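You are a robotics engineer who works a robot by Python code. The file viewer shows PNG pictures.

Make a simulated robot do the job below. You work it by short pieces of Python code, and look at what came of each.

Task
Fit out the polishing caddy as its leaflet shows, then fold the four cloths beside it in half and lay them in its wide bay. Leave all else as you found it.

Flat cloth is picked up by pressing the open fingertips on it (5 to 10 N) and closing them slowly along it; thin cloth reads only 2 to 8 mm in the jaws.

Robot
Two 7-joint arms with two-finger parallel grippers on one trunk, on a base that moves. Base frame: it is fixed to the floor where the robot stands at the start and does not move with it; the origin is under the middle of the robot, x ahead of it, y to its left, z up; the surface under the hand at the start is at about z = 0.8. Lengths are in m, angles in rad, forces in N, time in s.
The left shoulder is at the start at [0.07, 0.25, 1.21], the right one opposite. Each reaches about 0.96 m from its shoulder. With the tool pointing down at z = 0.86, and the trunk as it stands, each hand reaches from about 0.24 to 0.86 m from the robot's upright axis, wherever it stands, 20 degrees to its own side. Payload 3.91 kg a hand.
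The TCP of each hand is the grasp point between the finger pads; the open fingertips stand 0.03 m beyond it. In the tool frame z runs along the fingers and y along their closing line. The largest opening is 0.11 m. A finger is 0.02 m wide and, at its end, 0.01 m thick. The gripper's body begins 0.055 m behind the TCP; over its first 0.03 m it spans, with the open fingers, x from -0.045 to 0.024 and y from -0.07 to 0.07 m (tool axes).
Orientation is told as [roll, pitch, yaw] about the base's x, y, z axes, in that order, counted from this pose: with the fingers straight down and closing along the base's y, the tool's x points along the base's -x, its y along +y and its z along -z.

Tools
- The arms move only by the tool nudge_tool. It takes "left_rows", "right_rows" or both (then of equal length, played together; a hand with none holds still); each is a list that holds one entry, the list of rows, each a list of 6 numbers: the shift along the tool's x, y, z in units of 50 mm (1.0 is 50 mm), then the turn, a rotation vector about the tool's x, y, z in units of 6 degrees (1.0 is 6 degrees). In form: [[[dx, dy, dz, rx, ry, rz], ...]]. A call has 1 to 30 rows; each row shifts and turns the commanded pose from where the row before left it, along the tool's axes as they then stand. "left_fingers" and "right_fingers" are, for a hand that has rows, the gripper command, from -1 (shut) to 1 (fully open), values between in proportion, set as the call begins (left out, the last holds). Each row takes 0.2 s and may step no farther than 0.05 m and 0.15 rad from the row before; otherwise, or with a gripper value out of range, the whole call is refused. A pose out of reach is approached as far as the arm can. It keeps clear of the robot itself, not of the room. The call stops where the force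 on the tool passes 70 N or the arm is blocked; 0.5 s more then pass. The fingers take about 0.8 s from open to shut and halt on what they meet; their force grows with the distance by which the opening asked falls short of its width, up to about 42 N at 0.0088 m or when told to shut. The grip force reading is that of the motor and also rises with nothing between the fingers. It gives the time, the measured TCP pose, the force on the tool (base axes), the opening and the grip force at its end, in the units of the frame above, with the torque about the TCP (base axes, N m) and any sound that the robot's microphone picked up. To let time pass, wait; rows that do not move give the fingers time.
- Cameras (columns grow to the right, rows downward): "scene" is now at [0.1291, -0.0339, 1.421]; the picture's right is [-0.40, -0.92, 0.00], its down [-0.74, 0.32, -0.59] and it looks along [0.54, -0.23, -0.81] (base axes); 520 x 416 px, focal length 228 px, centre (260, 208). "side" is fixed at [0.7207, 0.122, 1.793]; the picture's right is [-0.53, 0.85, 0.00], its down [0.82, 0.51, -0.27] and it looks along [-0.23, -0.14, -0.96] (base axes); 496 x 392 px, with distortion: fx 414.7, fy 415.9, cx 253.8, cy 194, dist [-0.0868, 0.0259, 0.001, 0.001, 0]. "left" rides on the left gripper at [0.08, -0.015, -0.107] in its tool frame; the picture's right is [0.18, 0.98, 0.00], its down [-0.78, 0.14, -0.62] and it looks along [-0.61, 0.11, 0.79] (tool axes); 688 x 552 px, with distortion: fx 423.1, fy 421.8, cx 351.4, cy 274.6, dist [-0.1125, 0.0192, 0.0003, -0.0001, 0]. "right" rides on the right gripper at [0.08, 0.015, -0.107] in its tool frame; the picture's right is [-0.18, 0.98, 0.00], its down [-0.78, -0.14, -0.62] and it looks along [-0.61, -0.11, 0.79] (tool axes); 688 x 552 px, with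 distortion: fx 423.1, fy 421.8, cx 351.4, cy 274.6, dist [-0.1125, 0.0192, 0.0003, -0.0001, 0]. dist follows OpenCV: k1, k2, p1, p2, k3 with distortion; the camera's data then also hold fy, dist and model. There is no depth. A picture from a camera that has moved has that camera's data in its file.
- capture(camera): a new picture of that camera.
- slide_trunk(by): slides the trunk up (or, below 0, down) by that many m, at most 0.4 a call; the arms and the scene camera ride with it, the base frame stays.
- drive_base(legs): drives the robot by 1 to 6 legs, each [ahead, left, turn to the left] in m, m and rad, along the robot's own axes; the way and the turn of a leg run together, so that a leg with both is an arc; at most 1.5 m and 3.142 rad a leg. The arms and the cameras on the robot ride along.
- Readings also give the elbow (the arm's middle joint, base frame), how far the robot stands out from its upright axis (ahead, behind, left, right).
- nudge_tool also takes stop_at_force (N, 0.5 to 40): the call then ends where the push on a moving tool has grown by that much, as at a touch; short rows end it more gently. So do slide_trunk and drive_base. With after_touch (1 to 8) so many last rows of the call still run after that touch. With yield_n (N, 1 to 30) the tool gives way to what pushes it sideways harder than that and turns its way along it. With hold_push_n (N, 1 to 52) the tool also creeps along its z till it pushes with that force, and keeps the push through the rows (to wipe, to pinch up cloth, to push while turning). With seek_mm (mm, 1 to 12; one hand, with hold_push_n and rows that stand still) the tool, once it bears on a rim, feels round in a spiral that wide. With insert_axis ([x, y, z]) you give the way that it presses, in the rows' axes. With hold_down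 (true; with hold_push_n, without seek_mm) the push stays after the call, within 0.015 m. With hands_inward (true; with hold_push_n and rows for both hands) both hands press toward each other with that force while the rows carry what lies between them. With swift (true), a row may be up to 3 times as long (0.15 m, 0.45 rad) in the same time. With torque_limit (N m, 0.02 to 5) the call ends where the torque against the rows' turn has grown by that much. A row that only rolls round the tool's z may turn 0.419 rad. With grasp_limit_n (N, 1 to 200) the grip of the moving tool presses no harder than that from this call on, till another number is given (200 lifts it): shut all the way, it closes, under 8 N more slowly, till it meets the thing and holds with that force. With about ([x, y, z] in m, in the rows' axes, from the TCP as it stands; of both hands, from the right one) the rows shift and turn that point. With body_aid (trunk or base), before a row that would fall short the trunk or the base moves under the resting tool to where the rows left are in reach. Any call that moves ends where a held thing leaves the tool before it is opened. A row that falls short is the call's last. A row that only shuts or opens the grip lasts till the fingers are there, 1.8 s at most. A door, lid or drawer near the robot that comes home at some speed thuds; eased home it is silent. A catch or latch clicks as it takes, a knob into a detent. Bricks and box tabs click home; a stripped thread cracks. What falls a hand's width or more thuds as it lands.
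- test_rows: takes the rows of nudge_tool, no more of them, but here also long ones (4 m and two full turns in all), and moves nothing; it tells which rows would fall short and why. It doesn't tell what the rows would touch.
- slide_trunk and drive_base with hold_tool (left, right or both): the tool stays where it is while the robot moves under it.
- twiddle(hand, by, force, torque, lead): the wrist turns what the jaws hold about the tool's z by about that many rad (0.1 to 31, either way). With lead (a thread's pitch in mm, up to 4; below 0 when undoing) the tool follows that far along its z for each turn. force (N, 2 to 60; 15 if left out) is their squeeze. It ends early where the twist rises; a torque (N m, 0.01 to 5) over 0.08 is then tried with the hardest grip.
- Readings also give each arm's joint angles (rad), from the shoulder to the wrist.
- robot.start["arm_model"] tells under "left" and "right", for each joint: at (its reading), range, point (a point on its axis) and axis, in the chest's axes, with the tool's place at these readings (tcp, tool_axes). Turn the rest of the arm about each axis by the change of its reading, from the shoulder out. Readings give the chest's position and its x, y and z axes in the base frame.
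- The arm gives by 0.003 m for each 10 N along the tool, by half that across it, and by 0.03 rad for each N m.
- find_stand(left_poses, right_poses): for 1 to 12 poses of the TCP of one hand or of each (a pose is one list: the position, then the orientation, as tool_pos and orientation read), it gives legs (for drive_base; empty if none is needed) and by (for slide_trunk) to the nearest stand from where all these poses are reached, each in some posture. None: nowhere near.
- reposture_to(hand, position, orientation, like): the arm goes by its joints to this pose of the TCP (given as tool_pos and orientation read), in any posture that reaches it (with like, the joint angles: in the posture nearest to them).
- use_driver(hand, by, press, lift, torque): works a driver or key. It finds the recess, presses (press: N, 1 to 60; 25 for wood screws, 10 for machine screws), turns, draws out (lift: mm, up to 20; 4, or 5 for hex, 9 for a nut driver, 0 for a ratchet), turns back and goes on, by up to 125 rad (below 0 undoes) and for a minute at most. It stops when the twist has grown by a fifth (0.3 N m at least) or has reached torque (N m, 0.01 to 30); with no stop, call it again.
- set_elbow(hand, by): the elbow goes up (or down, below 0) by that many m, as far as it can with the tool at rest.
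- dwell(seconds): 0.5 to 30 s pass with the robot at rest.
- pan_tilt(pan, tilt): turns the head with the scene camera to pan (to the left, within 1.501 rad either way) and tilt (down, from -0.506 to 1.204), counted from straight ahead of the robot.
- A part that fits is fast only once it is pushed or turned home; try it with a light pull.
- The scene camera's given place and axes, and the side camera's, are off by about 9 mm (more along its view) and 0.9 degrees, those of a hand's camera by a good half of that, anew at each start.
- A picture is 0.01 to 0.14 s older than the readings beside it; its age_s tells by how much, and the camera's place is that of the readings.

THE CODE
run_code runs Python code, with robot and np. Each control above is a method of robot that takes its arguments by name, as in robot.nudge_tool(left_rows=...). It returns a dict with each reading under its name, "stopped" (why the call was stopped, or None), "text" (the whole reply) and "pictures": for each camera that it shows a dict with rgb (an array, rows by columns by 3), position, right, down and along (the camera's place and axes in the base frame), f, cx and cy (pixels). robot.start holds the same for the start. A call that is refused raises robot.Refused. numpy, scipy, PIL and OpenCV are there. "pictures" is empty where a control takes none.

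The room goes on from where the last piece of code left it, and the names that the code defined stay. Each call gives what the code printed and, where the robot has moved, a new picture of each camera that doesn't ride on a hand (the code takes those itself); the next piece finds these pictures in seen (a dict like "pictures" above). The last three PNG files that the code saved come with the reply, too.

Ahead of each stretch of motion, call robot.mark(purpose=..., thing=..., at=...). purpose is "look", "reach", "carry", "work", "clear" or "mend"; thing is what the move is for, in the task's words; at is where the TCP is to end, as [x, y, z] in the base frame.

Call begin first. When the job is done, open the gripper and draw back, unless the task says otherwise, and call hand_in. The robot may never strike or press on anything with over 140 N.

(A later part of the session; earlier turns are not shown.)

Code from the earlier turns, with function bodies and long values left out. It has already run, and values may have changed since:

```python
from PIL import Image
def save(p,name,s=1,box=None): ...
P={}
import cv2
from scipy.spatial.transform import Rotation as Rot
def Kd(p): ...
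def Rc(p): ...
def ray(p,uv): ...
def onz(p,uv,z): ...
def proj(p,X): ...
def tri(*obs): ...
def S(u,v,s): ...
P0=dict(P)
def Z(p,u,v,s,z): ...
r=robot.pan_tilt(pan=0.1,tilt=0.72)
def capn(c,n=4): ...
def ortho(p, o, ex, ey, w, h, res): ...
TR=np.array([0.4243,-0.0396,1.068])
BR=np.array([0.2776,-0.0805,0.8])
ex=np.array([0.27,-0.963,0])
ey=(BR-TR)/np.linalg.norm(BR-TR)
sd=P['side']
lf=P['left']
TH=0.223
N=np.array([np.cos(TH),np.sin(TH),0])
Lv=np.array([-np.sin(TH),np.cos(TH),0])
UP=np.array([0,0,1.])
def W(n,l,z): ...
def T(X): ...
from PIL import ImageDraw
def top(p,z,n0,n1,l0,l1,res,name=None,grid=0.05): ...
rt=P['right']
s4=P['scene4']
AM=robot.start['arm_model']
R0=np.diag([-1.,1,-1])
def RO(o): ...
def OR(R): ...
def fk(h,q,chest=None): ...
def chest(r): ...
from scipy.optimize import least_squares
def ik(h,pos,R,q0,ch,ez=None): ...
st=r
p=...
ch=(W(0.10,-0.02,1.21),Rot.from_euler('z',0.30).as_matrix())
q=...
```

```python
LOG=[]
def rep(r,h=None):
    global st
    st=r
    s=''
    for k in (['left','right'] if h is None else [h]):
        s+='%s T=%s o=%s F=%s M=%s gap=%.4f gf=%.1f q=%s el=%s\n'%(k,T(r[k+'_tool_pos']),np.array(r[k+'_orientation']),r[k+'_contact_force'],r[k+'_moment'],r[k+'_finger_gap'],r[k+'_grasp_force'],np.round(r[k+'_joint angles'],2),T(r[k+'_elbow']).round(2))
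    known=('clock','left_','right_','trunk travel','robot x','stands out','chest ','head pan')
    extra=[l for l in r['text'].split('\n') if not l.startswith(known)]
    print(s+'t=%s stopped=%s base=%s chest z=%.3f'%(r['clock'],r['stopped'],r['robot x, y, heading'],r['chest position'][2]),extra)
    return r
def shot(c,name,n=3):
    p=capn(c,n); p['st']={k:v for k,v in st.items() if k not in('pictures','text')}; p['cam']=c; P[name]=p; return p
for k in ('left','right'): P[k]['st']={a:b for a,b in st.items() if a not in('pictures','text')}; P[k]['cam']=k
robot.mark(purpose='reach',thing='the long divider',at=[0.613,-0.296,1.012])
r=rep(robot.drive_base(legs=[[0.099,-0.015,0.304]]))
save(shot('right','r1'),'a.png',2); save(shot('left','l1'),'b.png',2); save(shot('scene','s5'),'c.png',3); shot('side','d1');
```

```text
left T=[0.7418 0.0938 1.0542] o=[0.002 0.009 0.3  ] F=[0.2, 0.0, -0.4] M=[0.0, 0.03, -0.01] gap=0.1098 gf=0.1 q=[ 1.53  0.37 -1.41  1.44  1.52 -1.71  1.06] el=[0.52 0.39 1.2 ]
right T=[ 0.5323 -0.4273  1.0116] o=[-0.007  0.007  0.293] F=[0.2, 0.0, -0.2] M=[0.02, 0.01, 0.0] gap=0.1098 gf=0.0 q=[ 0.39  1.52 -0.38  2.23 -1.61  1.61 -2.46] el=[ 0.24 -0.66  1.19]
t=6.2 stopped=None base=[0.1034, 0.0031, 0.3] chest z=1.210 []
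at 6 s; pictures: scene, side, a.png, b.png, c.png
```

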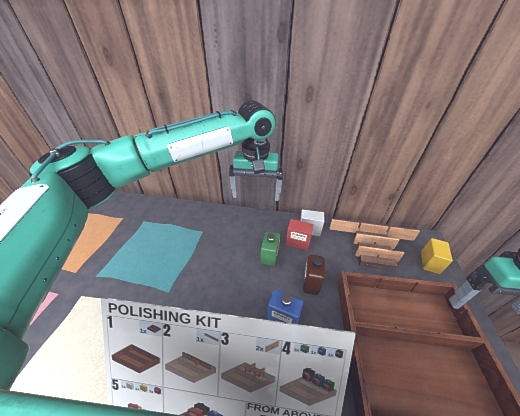

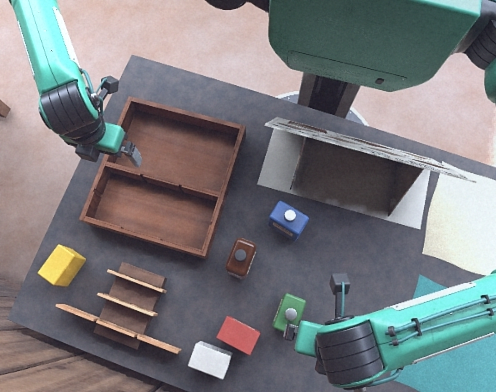

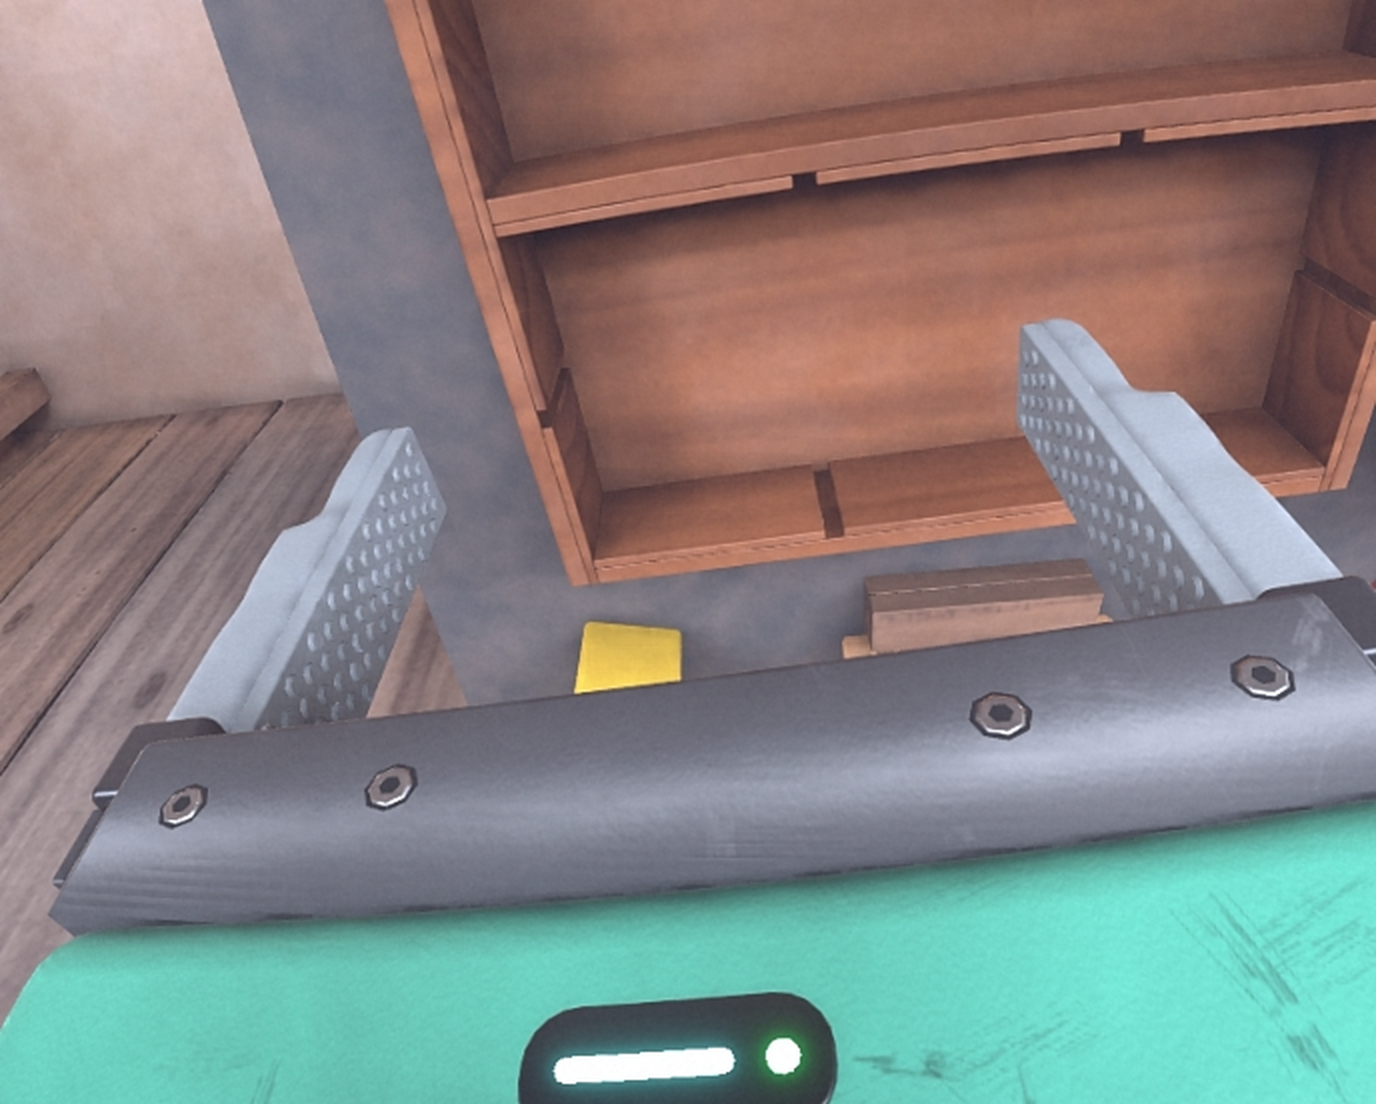

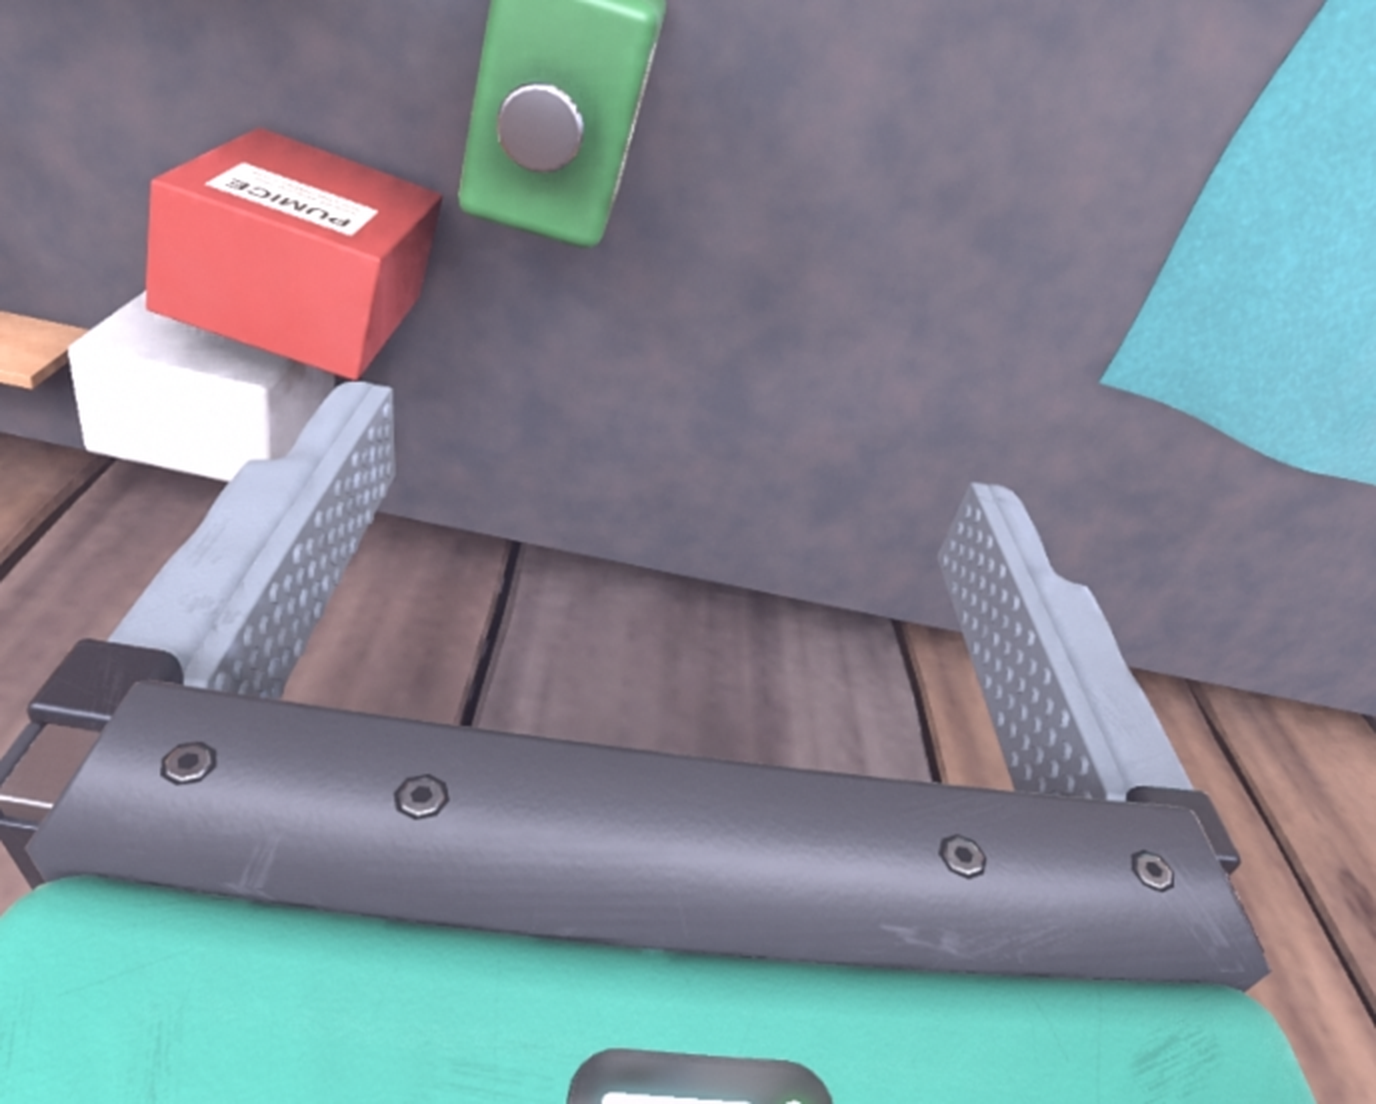

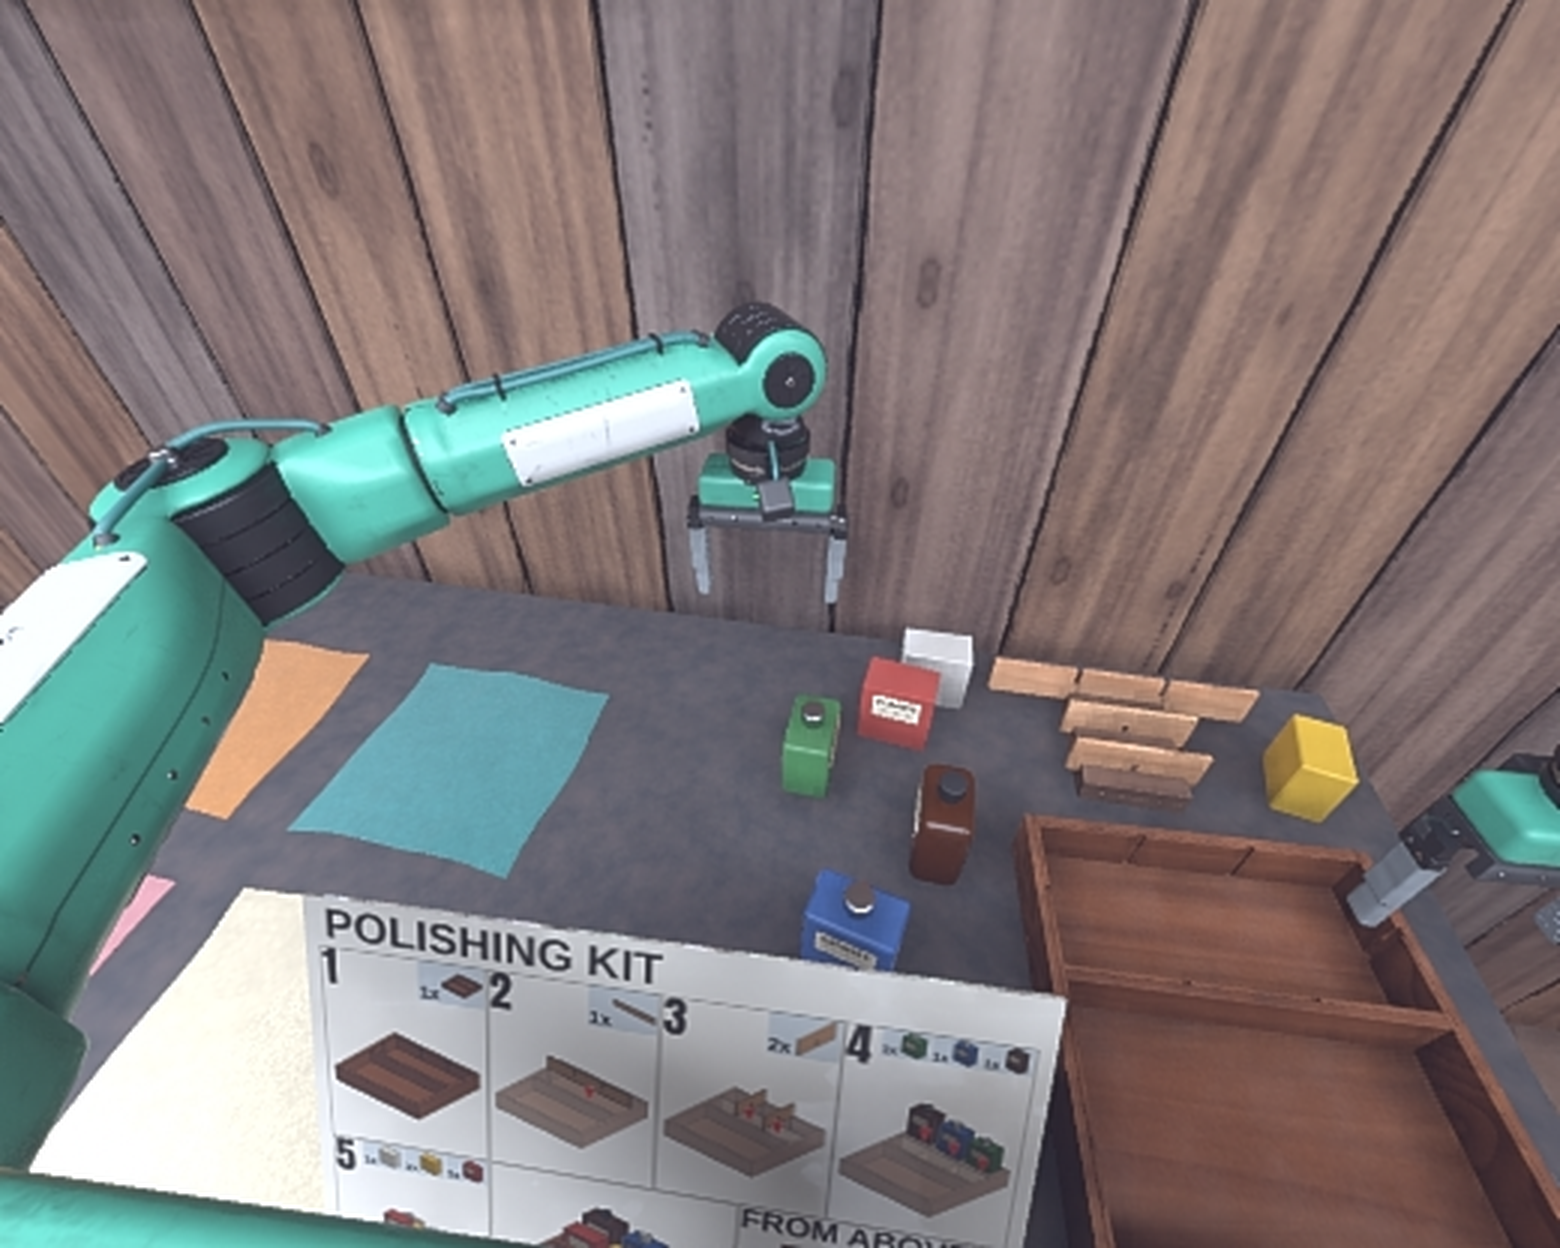

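```python
from scipy.spatial.transform import Slerp
def pose(h,r=None):
    r=r or st
    return np.array(r[h+'_tool_pos'],float),RO(r[h+'_orientation'])
def RY(yaw,pitch=0,roll=0): return RO([roll,pitch,yaw])
def dense(p0,Ra,wps,rad=0.04):
    pts=[np.array(p0,float)]+[np.array(w[0],float) for w in wps]; Rs=[Ra]
    for w in wps: Rs.append(Rs[-1] if w[1] is None else w[1])
    m=len(pts); U=np.linspace(0,m-1,200*(m-1)+1)
    X=np.array([pts[min(int(u),m-2)]*(1-(u-min(int(u),m-2)))+pts[min(int(u),m-2)+1]*(u-min(int(u),m-2)) for u in U])
    for i in range(1,m-1):
        la=np.linalg.norm(pts[i]-pts[i-1]);lb=np.linalg.norm(pts[i+1]-pts[i])
        if la<1e-6 or lb<1e-6: continue
        rr=wps[i-1][2] if len(wps[i-1])>2 else rad
        a=min(rr/la,.5);b=min(rr/lb,.5)
        idx=np.where((U>=i-a)&(U<=i+b))[0]
        if len(idx)<3: continue
        A=X[idx[0]].copy();B=X[idx[-1]].copy();t=np.linspace(0,1,len(idx))[:,None]
        X[idx]=(1-t)**2*A+2*t*(1-t)*pts[i]+t**2*B
    Q=Slerp(np.arange(m),Rot.from_matrix(np.array(Rs)))(U)
    return X,Q
def cost(X,Q,v,w):
    d=np.linalg.norm(np.diff(X,axis=0),axis=1)/v; a=(Q[:-1].inv()*Q[1:]).magnitude()/w
    return np.maximum(d,a)+1e-9
def profile(total,ease=True):
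    if not ease or total<1: n=max(1,int(np.ceil(total-1e-6))); return np.arange(1,n+1)/n
    for n in range(2,200):
        wts=np.minimum(1,np.minimum((np.arange(n)+1)/2.2,(n-np.arange(n))/2.6))
        if wts.sum()>=total: return np.cumsum(wts)/wts.sum()
def torows(p,R,PP,RR):
    rows=[]
    for pn,Rn in zip(PP,RR):
        rows.append([float(x) for x in np.r_[R.T@(pn-p)/0.05,Rot.from_matrix(R.T@Rn).as_rotvec()/np.radians(6)]]); p,R=pn,Rn
    return rows
def plan(hw,v=0.045,w=0.14,rad=0.04,ease=True,start=None):
    D={}
    for h,wps in hw.items():
        p,R=start[h] if start else pose(h); X,Q=dense(p,R,wps,rad); D[h]=(p,R,X,Q,np.r_[0,np.cumsum(cost(X,Q,v,w))])
    fr=profile(max(d[4][-1] for d in D.values()),ease); out={}
    for h,(p,R,X,Q,c) in D.items():
        ii=np.interp(fr*c[-1],c,np.arange(len(c)))
        PP=np.stack([np.interp(ii,np.arange(len(c)),X[:,k]) for k in range(3)],1)
        RR=Slerp(np.arange(len(c)),Q)(ii).as_matrix()
        out[h]=torows(p,R,PP,RR)
    return out
def go(hw,f=None,v=0.045,w=0.14,rad=0.04,ease=True,test=False,hold=0,**kw):
    rows=plan(hw,v,w,rad,ease); a={}
    for h in rows: rows[h]+= [[0.]*6]*hold
    n=len(list(rows.values())[0])
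    if test:
        r=robot.test_rows(**{h+'_rows':[rows[h][:30]] for h in rows}); print(n,'rows',r['text']); return r
    for i in range(0,n,30):
        a={h+'_rows':[rows[h][i:i+30]] for h in rows}
        if f is not None:
            for h,g in (f.items() if isinstance(f,dict) else [(h,f) for h in rows]): a[h+'_fingers']=float(np.clip(g/0.055-1,-1,1))
        r=robot.nudge_tool(**a,**kw)
        if r['stopped']: break
    return rep(r,list(rows)[0] if len(rows)==1 else None)
def mark(p,t,X): robot.mark(purpose=p,thing=t,at=[round(float(x),4) for x in X])
YL=TH-np.pi/2
go({'right':[(W(0.72,-0.345,1.01),RY(YL)),(W(0.868,-0.312,0.96),None),(W(0.868,-0.312,0.88),None)]},test=True)
mark('reach','the long divider',W(0.868,-0.312,0.88))
go({'right':[(W(0.72,-0.345,1.01),RY(YL))]},f=0.04)
save(shot('right','r2'),'a.png',2); shot('side','d2');
```

```text
19 rows every row is in reach
right T=[ 0.7171 -0.3442  1.0117] o=[ 0.     0.004 -1.342] F=[0.0, 0.1, 0.2] M=[-0.01, 0.01, 0.0] gap=0.0399 gf=0.0 q=[ 1.12  0.96 -0.96  1.73 -1.79  1.82 -0.85] el=[ 0.43 -0.57  1.11]
t=10.0 stopped=None base=[0.1034, 0.0031, 0.3] chest z=1.210 ["right joints allow a turn about the tool's z of: [3.84, -2.094]"]
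at 10 s; pictures: scene, side, a.png
```

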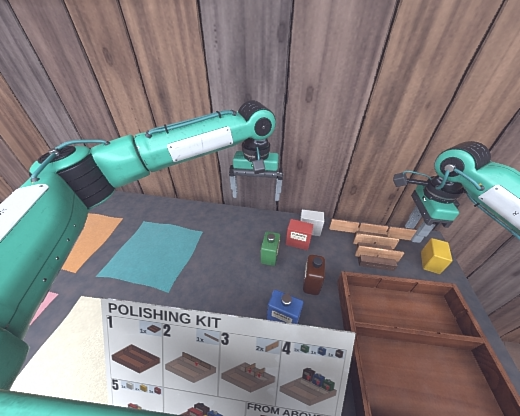

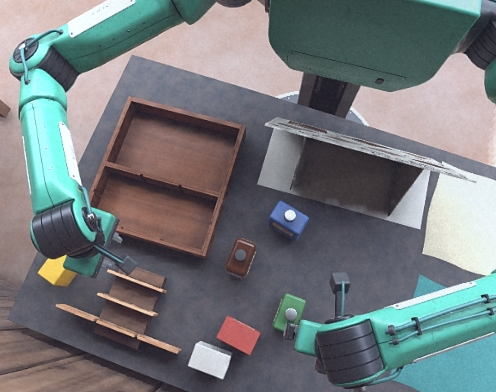

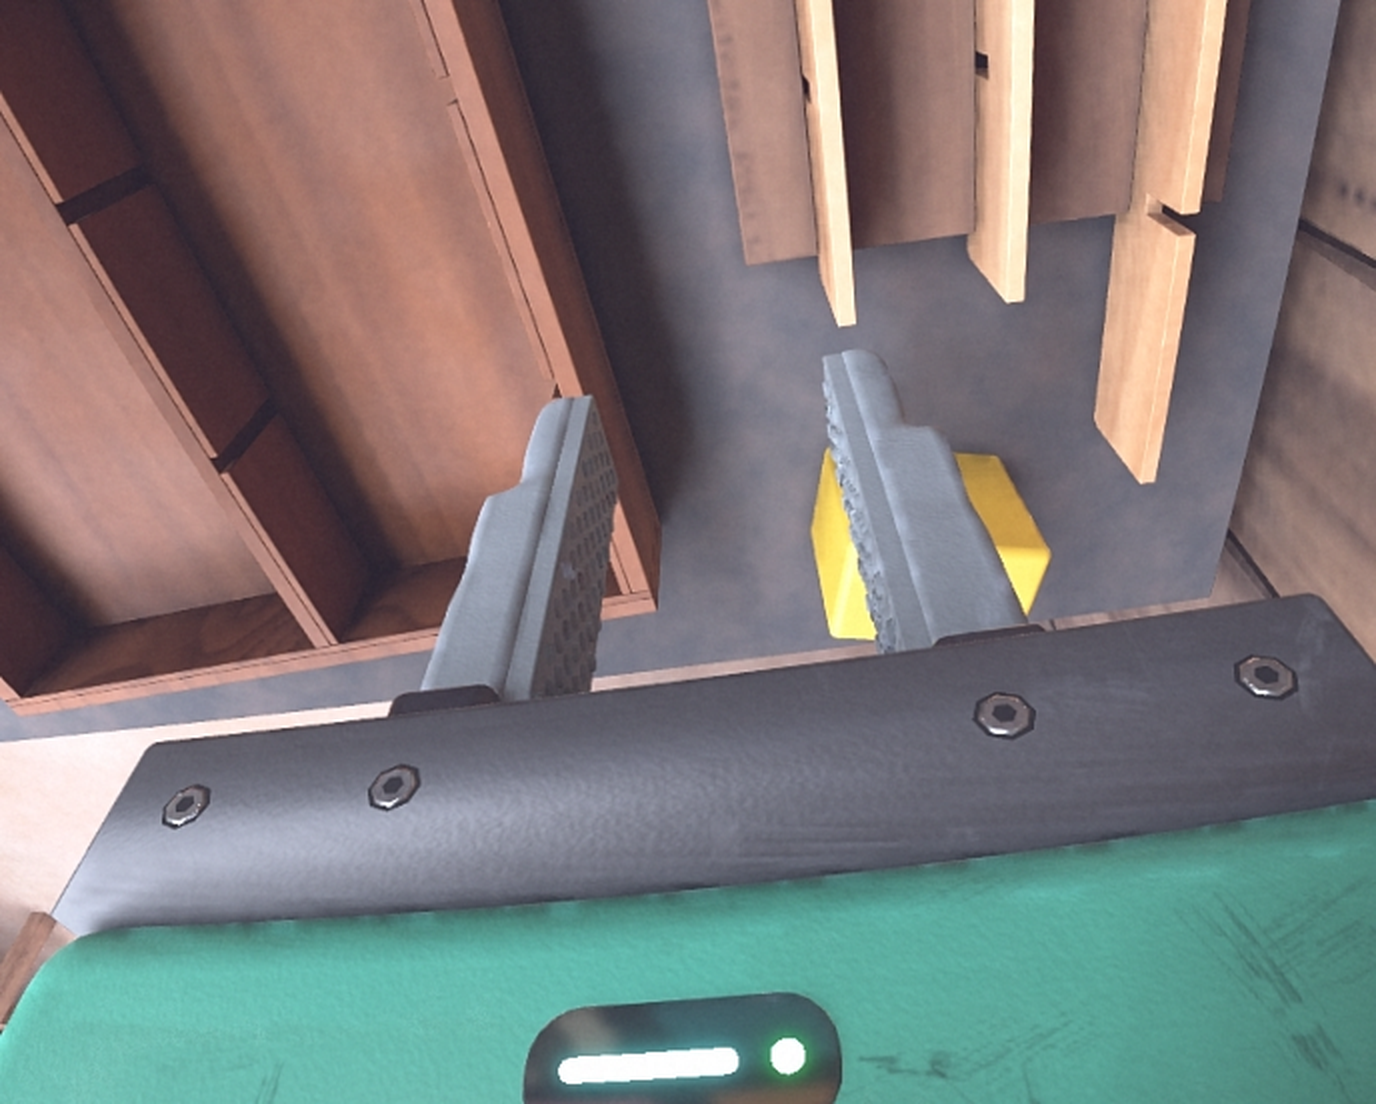

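```python
def mosaic(p,pts,name,half=22,s=8,cols=4,marks=None):
    rgb=p['rgb']; big=np.pad(rgb,((half,half),(half,half),(0,0)))
    n=len(pts);rows=(n+cols-1)//cols;w=2*half*s
    out=Image.new('RGB',(cols*(w+6),rows*(w+6)),(0,0,0))
    for i,(u,v) in enumerate(pts):
        u=int(round(u));v=int(round(v)); c=big[v:v+2*half,u:u+2*half].astype(float)
        lo,hi=np.percentile(c,1),np.percentile(c,99.5); c=np.clip((c-lo)/(hi-lo+1e-6)*255,0,255).astype(np.uint8)
        im=Image.fromarray(c).resize((w,w),Image.BICUBIC); d=ImageDraw.Draw(im)
        for k in range(u-half,u+half):
            if k%10==0: x=(k-(u-half)+.5)*s; d.line([x,0,x,8],fill=(0,255,0)); d.text((x-8,8),str(k),fill=(0,255,0))
        for k in range(v-half,v+half):
            if k%10==0: y=(k-(v-half)+.5)*s; d.line([0,y,8,y],fill=(0,255,0)); d.text((10,y-5),str(k),fill=(0,255,0))
        for a in range(u-half,u+half):
            for b in range(v-half,v+half):
                if a%10==0 and b%10==0: x=(a-(u-half)+.5)*s;y=(b-(v-half)+.5)*s; d.ellipse([x-1,y-1,x+1,y+1],fill=(0,255,0))
        if marks is not None:
            for a,b in marks:
                x=(a-(u-half)+.5)*s;y=(b-(v-half)+.5)*s; d.line([x-4,y,x+4,y],fill=(0,255,255)); d.line([x,y-4,x,y+4],fill=(0,255,255))
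        out.paste(im,((i%cols)*(w+6),(i//cols)*(w+6)))
    out.save(name)
mosaic(P['r1'],[(402,90),(566,68),(417,265),(411,233),(274,205),(249,110),(292,284),(666,238),(673,150),(655,138),(207,232),(517,180)],'a.png')
mosaic(P['r2'],[(33,105),(112,232),(224,45),(322,298),(166,315),(423,155),(508,145),(573,235),(592,110),(295,205),(418,182),(15,345)],'b.png')
```

```text
at 10 s; pictures: a.png, b.png
```

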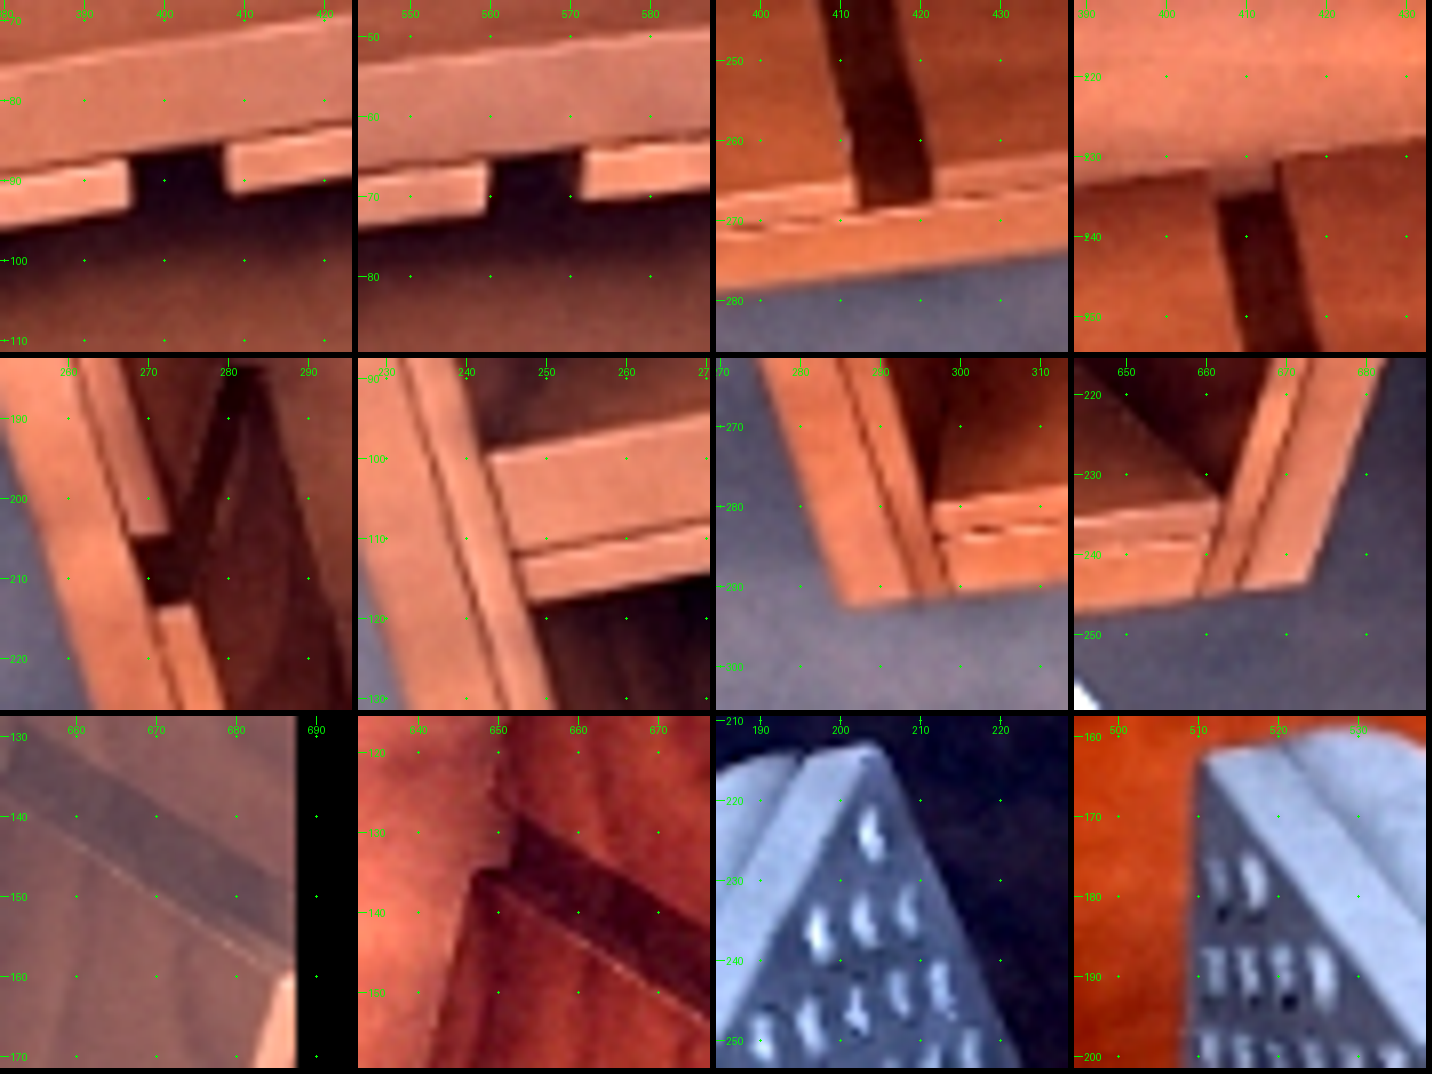

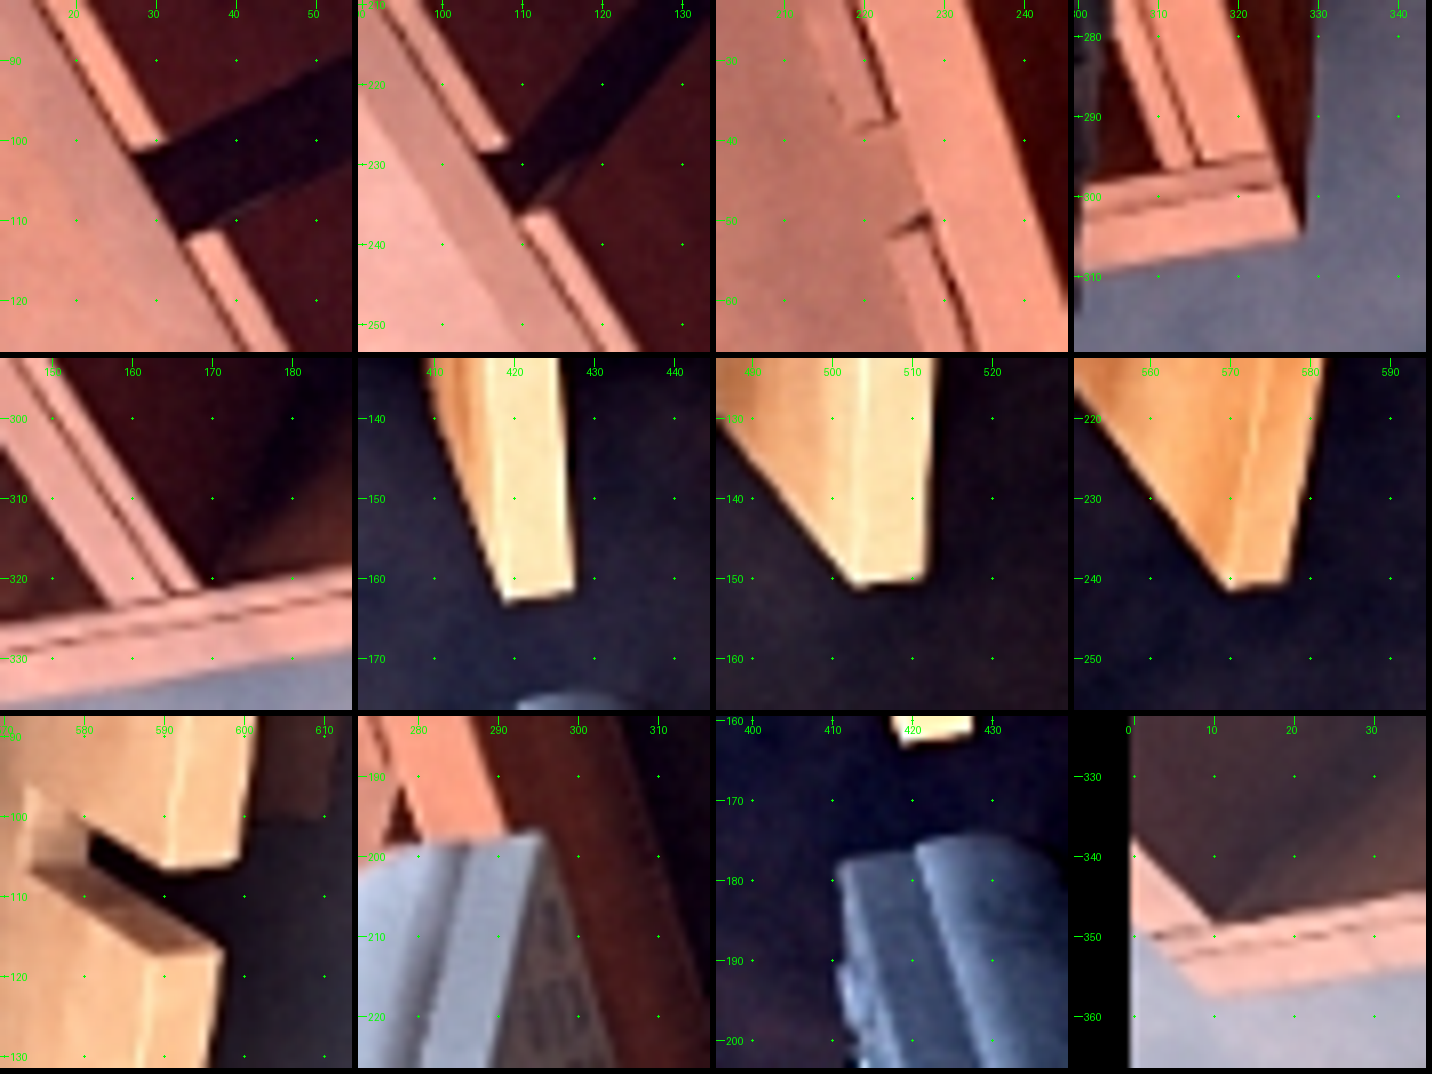

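```python
def camrel(p):
    tp,tR=pose(p['cam'],p['st']); return tR.T@(np.array(p['position'])-tp), tR.T@Rc(p)
for k in ('right','r1','r2','left','l1'): print(k,camrel(P[k])[0],Rot.from_matrix(camrel(P[k])[1]).as_rotvec())
NOM={h:camrel(P[k]) for h,k in(('right','r1'),('left','l1'))}
PAR=dict(cn=(.597,.02),cl=(-.34,.02),cyaw=(.276,.05),zt=(.86,.01),Wi=(.143,.01),D=(.062,.01),tl=(.004,.001),tw=(.008,.002),c=(.048,.005),sw=(.007,.002),H=(.052,.01),Dw=(.25,.02),ztab=(.8,.005),
 Ln=(.868,.02),Ll=(-.312,.02),Lyaw=(TH,.03),Lh=(.145,.01),zd=(.865,.01),td=(.005,.002),nw=(.007,.002),
 An=(.76,.02),Al=(-.31,.02),Ayaw=(TH,.02),Bn=(.814,.02),Bl=(-.31,.02),Byaw=(TH,.02),Sh=(.067,.01),fx=(.01,.001),fz=(.03,.001))
for h in ('right','left','side','scene'):
    for i in range(3): PAR[h+'t%d'%i]=(0,.004 if h in('right','left') else .007); PAR[h+'r%d'%i]=(0,.007 if h in('right','left') else .011)
def frame(n,l,yaw,z):
    o=W(n,l,z);A=np.array([np.cos(yaw),np.sin(yaw),0]);B=np.array([-np.sin(yaw),np.cos(yaw),0])
    return lambda a,b,c=0:o+a*A+b*B+c*UP
def env(v):
    e=dict(v); e['C']=frame(v['cn'],v['cl'],v['cyaw'],v['zt']); e['L']=frame(v['Ln'],v['Ll'],v['Lyaw'],v['zd'])
    e['A']=frame(v['An'],v['Al'],v['Ayaw'],v['zd']); e['B']=frame(v['Bn'],v['Bl'],v['Byaw'],v['zd'])
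    e['s']=v['sw']/2;e['t']=v['td']/2;e['Wo']=v['Wi']+v['tl']+v['tw'];e['Do']=v['D']+v['tl']+v['tw'];e['np']=np;e['W']=W
    return e
OBS={}
def add(k,lst,s=1,sig=0.5):
    for ex,u,v in lst: OBS.setdefault(k,[]).append((compile(ex,ex,'eval'),S(u,v,s),sig,ex))
add('r1',[('C(-D,-c-s)',395.8,93.2),('C(-D,-c+s)',408.3,91.7),('C(-D-tl,-c-s)',395.6,86.8),('C(-D-tl,-c+s)',407.6,85.3),
('C(-D,c-s)',559.4,72),('C(-D,c+s)',571.4,70.5),('C(-D-tl,c-s)',559.9,65.5),('C(-D-tl,c+s)',571.8,64),
('C(D+tl,-c-s)',412.6,269),('C(D+tl,-c+s)',421.6,267.9),('C(D,-c-s)',411.7,264.8),('C(D,-c+s)',421.2,263.5),('C(D,-c-s,-H)',405.6,231.6),('C(D,-c+s,-H)',413.6,230.6),
('C(-s,-Wi)',272.6,204.3),('C(-s,-Wi-tl)',267.7,204.8),('C(s,-Wi)',275.4,213.1),('C(s,-Wi-tl)',270.6,213.6),('C(-D,-Wi)',248,118.3),('C(-Do,-Wi)',242.5,99.6),
('C(D,-Wi)',296.3,279.6),('C(Do,-Wo)',285.7,292.8),('C(D,Wi)',662.2,233),('C(Do,Wo)',672.6,243.2),('C(s,Wi)',685.3,160.3),('C(s,Wi,-H)',648.3,135.3),
('F(fx,-.0549,fz)',204.6,213),('F(fx,.0549,fz)',510.3,162.2)])
add('r2',[('C(-D,c+s)',31.7,100.4),('C(-D-tl,c+s)',26.8,101.5),('C(-D,c-s)',38,111),('C(-D-tl,c-s)',33.3,112.3),('C(-D,-c+s)',108.6,228),('C(-D-tl,-c+s)',104.2,228.7),('C(-D,-c-s)',113.2,235.4),('C(-D-tl,-c-s)',108.8,236.2),
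('C(D+tl,c+s)',224.2,37.7),('C(D+tl,c-s)',228,49.8),('C(D,c-s)',222.7,51.7),('C(D,-Wi)',310.8,296.6),('C(Do,-Wo)',328.2,304.8),('C(-D,-Wi)',169.3,321.4),('C(-Do,-Wi)',157.5,323.7),('C(-Dw,-Wi)',10.3,348.2),('C(-Dw-tw,-Wo)',8.7,357.4),
('A(-t,-Sh)',418.5,163.2),('A(t,-Sh)',427.6,162),('B(-t,-Sh)',503,151.3),('B(t,-Sh)',511.7,150.3),('L(-t,-Lh)',569.8,241.7),('L(t,-Lh)',577,240.8),
('L(-t,-c+nw/2)',589.8,106.8),('L(t,-c+nw/2)',599.5,105.7),('L(-t,-c-nw/2)',587.8,117.5),('L(t,-c-nw/2)',597.5,116.3),('F(fx,-.02,fz)',295.6,196.8),('F(fx,.02,fz)',411,177.6)])
add('right',[('C(-Dw-tw,-Wo)',756,330),('C(-Dw,-Wi)',803,343),('C(-Dw-tw,-Wo,ztab-zt)',748,270)],2,1)
add('left',[('C(Do,Wo)',1053,634),('C(D,Wi)',955,566),('C(s,Wi)',834,112),('C(s,Wi+tl)',858,109),('C(-s,Wi)',812,52),('C(-s,Wi+tl)',838,48),('C(D+tl,c-s)',360,672),('C(D+tl,c+s)',397,665),('C(Do,Wo,ztab-zt)',1143,523),
('A(-t,-Sh)',153,1248),('A(t,-Sh)',166,1276),('B(-t,-Sh)',279,1473),('B(t,-Sh)',290,1497),('B(-t,Sh)',921,1460),('B(t,Sh)',920,1485),('L(-t,-Lh)',75,1665),('L(t,-Lh)',85,1688),('L(-t,Lh)',1376,1655),('L(t,Lh)',1374,1678),
('L(-t,c-nw/2)',893,1660),('L(t,c-nw/2)',895,1683),('L(-t,c+nw/2)',921,1660),('L(t,c+nw/2)',925,1683),('F(fx,-.0549,fz)',976,970)],5,.7)
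add('left',[('F(fx,.0549,fz)',973,484)],2,.7)
add('side',[('C(-Dw-tw,-Wo)',452,338),('C(-Dw-tw,Wo)',860,440),('C(Do,Wo)',720,897),('C(Do,-Wo)',277,768),('L(0,-Lh)',197,1070),('A(0,-Sh)',375,948),('B(0,-Sh)',341,1031)],3.5,.7)
add('scene4',[('C(-Dw-tw,-Wo)',1313,941),('C(-Dw-tw,Wo)',957,1012),('C(Do,Wo)',856,699),('C(Do,-Wo)',1108,667),('L(0,-Lh)',1019,569),('A(0,-Sh)',992,624),('A(0,Sh)',885,628)],3,.8)
add('s5',[('C(Do,Wo)',1026,815),('L(0,-Lh)',1260,690),('L(0,Lh)',995,657),('A(0,-Sh)',1214,756),('A(0,Sh)',1074,738)],3,.8)
for k in ('side','d1','d2'): P[k]['cam']='side'
for k in ('scene','scene2','scene3','scene4','s5'): P[k]['cam']='scene'
def vec(v,pre): return np.array([v.get(pre+'%d'%i,0.) for i in range(3)])
def truecam(p,v,k=None):
    c=p['cam'];dt=vec(v,c+'t');dR=Rot.from_rotvec(vec(v,c+'r')).as_matrix();q=dict(p)
    if c in('left','right'):
        tp,tR=pose(c,p['st'])
        if k: tp=tp+vec(v,k+'_t'); tR=Rot.from_rotvec(vec(v,k+'_r')).as_matrix()@tR
        pos=tp+tR@(NOM[c][0]+dt);R=tR@NOM[c][1]@dR; q['F']=lambda x,y,z:tp+tR@np.array([x,y,z]); q['tp']=tp;q['tR']=tR
    else: R=Rc(p)@dR;pos=np.array(p['position'])+Rc(p)@dt
    q['position']=pos;q['right'],q['down'],q['along']=R.T; return q
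def BA(show=False):
    global V
    for k in OBS:
        if P[k]['cam'] in('left','right'):
            for i in range(3):
                PAR.setdefault(k+'_t%d'%i,(0,.002 if k in('left','right','l1') else .001)); PAR.setdefault(k+'_r%d'%i,(0,.003))
    keys=list(PAR);mu=np.array([PAR[k][0] for k in keys]);sg=np.array([PAR[k][1] for k in keys])
    def res(x,det=False):
        v=dict(zip(keys,mu+x*sg));e=env(v);out=[x];dd={}
        for k,ob in OBS.items():
            q=truecam(P[k],v,k);e['F']=q.get('F')
            X=np.array([eval(o[0],e) for o in ob]);d=proj(q,X)-np.array([o[1] for o in ob]);dd[k]=d
            out.append((d/np.array([o[2] for o in ob])[:,None]).ravel())
        return dd if det else np.concatenate(out)
    x0=np.array([(V[k]-PAR[k][0])/PAR[k][1] if 'V' in globals() and k in V else 0 for k in keys])
    s=least_squares(res,x0,loss='soft_l1',f_scale=2.5);V=dict(zip(keys,mu+s.x*sg));sd_=np.sqrt(np.diag(np.linalg.inv(s.jac.T@s.jac)))*sg
    for k,d in res(s.x,True).items():
        print(k,'rms %.2f'%np.sqrt((d**2).mean()),[(o[3],x.round(1).tolist()) for o,x in zip(OBS[k],d) if abs(x).max()>1.5],vec(V,k+'_t'),vec(V,k+'_r'))
    print(', '.join('%s=%.4f(%.1f)'%(k,V[k],e*1e3) for k,e in zip(keys,sd_) if '_' not in k))
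BA()
```

```text
right [ 0.0816  0.0138 -0.1078] [-0.483  -0.577   1.6772]
r1 [ 0.0822  0.0143 -0.1075] [-0.4833 -0.5777  1.6772]
r2 [ 0.0799  0.0129 -0.1078] [-0.4822 -0.5775  1.678 ]
left [ 0.0798 -0.0156 -0.1071] [-0.5508 -0.4599  1.3364]
l1 [ 0.0799 -0.0156 -0.1069] [-0.5509 -0.4607  1.336 ]
r1 rms 0.25 [] [-0.001   0.0001 -0.0007] [ 0.0025 -0.0014 -0.0011]
r2 rms 0.49 [('C(-Dw,-Wi)', [-1.5, 0.5]), ('C(-Dw-tw,-Wo)', [1.9, 0.0])] [0.0007 0.0008 0.001 ] [0.0029 0.0013 0.002 ]
right rms 1.47 [('C(-Dw,-Wi)', [-1.7, -2.5])] [ 0.0009  0.0009 -0.0005] [ 0.0005 -0.0009  0.0003]
left rms 0.45 [] [ 0.0006 -0.0043  0.0011] [-0.0005 -0.0011 -0.0014]
side rms 0.32 [] [0. 0. 0.] [0. 0. 0.]
scene4 rms 0.52 [] [0. 0. 0.] [0. 0. 0.]
s5 rms 0.45 [] [0. 0. 0.] [0. 0. 0.]
cn=0.5861(0.8), cl=-0.3448(0.8), cyaw=0.2711(2.2), zt=0.8529(1.5), Wi=0.1454(0.5), D=0.0653(0.2), tl=0.0038(0.1), tw=0.0079(0.2), c=0.0494(0.2), sw=0.0072(0.1), H=0.0482(0.5), Dw=0.2497(1.0), ztab=0.7949(2.2), Ln=0.8680(1.5), Ll=-0.3156(1.1), Lyaw=0.2200(3.4), Lh=0.1489(0.7), zd=0.8572(2.0), td=0.0060(0.2), nw=0.0068(0.3), An=0.7587(1.5), Al=-0.3149(1.1), Ayaw=0.2067(15.3), Bn=0.8132(1.3), Bl=-0.3154(1.1), Byaw=0.2186(5.7), Sh=0.0684(0.4), fx=0.0111(0.8), fz=0.0294(1.0), rightt0=-0.0054(0.9), rightr0=-0.0013(2.6), rightt1=-0.0044(0.4), rightr1=0.0092(2.5), rightt2=0.0027(1.0), rightr2=0.0056(1.8), leftt0=0.0094(1.0), leftr0=-0.0017(4.3), leftt1=0.0041(0.7), leftr1=-0.0020(3.7), leftt2=0.0017(1.1), leftr2=-0.0064(2.6), sidet0=0.0012(5.5), sider0=0.0048(5.2), sidet1=0.0013(5.4), sider1=-0.0014(5.5), sidet2=-0.0015(3.8), sider2=0.0071(3.5), scenet0=0.0095(4.6), scener0=-0.0070(5.5), scenet1=0.0039(4.7), scener1=0.0022(5.4), scenet2=-0.0013(3.6), scener2=-0.0027(4.9)
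at 10 s; pictures: none, as the robot has not moved
```

```python
for i in range(3):
    r=robot.capture(camera='right'); p=r['pictures']['right']; tp,tR=pose('right',r)
    print(T(tp),r['right_orientation'],tR.T@(p['position']-tp),Rot.from_matrix(tR.T@Rc(p)).as_rotvec(),r['right_joint angles'],r['clock'])
print(T(P['r2']['position']),T(p['position']))
print(r['text'])
```

```text
Traceback (most recent call last):
  File "code13", line 3, in <module>
    r=robot.capture(camera='right'); p=r['pictures']['right']; tp,tR=pose('right',r)
                                                                     ~~~~^^^^^^^^^^^
  File "code10", line 5, in pose
    return np.array(r[h+'_tool_pos'],float),RO(r[h+'_orientation'])
                    ~^^^^^^^^^^^^^^^
KeyError: 'right_tool_pos'
at 10 s; pictures: none, as the robot has not moved
```

```python
print(r.keys(), r['text'])
p=r['pictures']['right']; print(T(P['r2']['position']),T(p['position']))
for k in ('right','r1','r2'):
    s=P[k]['st']; a,b,_=fk('right',s['right_joint angles'],chest(s)); tp,tR=pose('right',s)
    print(k,tR.T@(a-tp),b.T@(P[k]['position']-a),Rot.from_matrix(tR.T@b).as_rotvec())
s=robot.start; tp,tR=pose('right',s); print(tR.T@(P0['right']['position']-tp)); tp,tR=pose('left',s); print(tR.T@(P0['left']['position']-tp))
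```

```text
dict_keys(['stopped', 'text', 'taken', 'pictures']) taken
[ 0.7295 -0.2647  1.1198] [ 0.7295 -0.2647  1.1198]
right [ 0.0034  0.0013 -0.0022] [ 0.0779  0.0125 -0.1058] [ 0.0008 -0.0037 -0.0004]
r1 [ 0.0041  0.0014 -0.0019] [ 0.0777  0.0129 -0.1059] [ 0.0004 -0.0032 -0.0011]
r2 [ 0.0016 -0.0037 -0.003 ] [ 0.0783  0.0169 -0.1047] [-0.0033 -0.0001  0.    ]
[ 0.0816  0.0139 -0.1077]
[ 0.0799 -0.0158 -0.107 ]
at 10 s; pictures: none, as the robot has not moved
```

```python
YL=V['Lyaw']-np.pi/2
mark('reach','the long divider',W(0.868,-0.3156,0.868))
go({'right':[(W(0.85,-0.319,0.955),RY(YL)),(W(0.868,-0.3156,0.905),RY(YL))]},f=0.03,rad=0.06)
p=shot('right','r3')
def overlay(p,exprs,name,s=2,k=None,box=None,lines=()):
    q=truecam(p,V,k);e=env(V);e['F']=q.get('F')
    im=Image.fromarray(p['rgb']).resize((p['rgb'].shape[1]*s,p['rgb'].shape[0]*s),Image.BICUBIC);d=ImageDraw.Draw(im)
    out=[]
    for ex in exprs:
        u,v=proj(q,eval(ex,e))[0];out.append((u,v));x=(u+.5)*s;y=(v+.5)*s
        d.line([x-4,y,x+4,y],fill=(0,255,255));d.line([x,y-4,x,y+4],fill=(0,255,255))
    if box: im=im.crop([b*s for b in box])
    im.save(name); return out
ex=['L(-t,c-nw/2)','L(t,c-nw/2)','L(-t,c+nw/2)','L(t,c+nw/2)','L(-t,-c+nw/2)','L(t,-c+nw/2)','L(-t,-c-nw/2)','L(t,-c-nw/2)','L(t,-Lh)','B(-t,-Sh)','B(t,-Sh)','A(-t,-Sh)','A(t,-Sh)','F(fx,-.015,fz)','F(fx,.015,fz)']
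uv=overlay(p,ex,'a.png'); print([(e,np.round(u,1).tolist()) for e,u in zip(ex,uv)])
mosaic(p,[uv[i] for i in (0,3,4,9,11,13,14)],'b.png',marks=uv)
```

```text
right T=[ 0.8687 -0.3178  0.9049] o=[-0.001 -0.004 -1.359] F=[0.1, -0.1, -0.5] M=[0.02, 0.01, 0.0] gap=0.0300 gf=0.1 q=[ 1.18  0.6  -1.09  1.04 -1.98  1.62 -1.13] el=[ 0.52 -0.45  1.09]
t=11.7 stopped=None base=[0.1034, 0.0031, 0.298] chest z=1.210 ["right joints allow a turn about the tool's z of: [4.363, -1.745]"]
[('L(-t,c-nw/2)', [320.4, 67.5]), ('L(t,c-nw/2)', [337.9, 64.0]), ('L(-t,c+nw/2)', [315.8, 46.5]), ('L(t,c+nw/2)', [333.8, 42.8]), ('L(-t,-c+nw/2)', [365.5, 276.4]), ('L(t,-c+nw/2)', [378.4, 274.4]), ('L(-t,-c-nw/2)', [367.8, 287.5]), ('L(t,-c-nw/2)', [380.5, 285.6]), ('L(t,-Lh)', [402.4, 403.0]), ('B(-t,-Sh)', [266.2, 326.1]), ('B(t,-Sh)', [277.5, 324.5]), ('A(-t,-Sh)', [167.6, 339.0]), ('A(t,-Sh)', [177.8, 337.7]), ('F(fx,-.015,fz)', [310.4, 194.2]), ('F(fx,.015,fz)', [395.2, 180.1])]
at 12 s; pictures: scene, side, a.png, b.png
```

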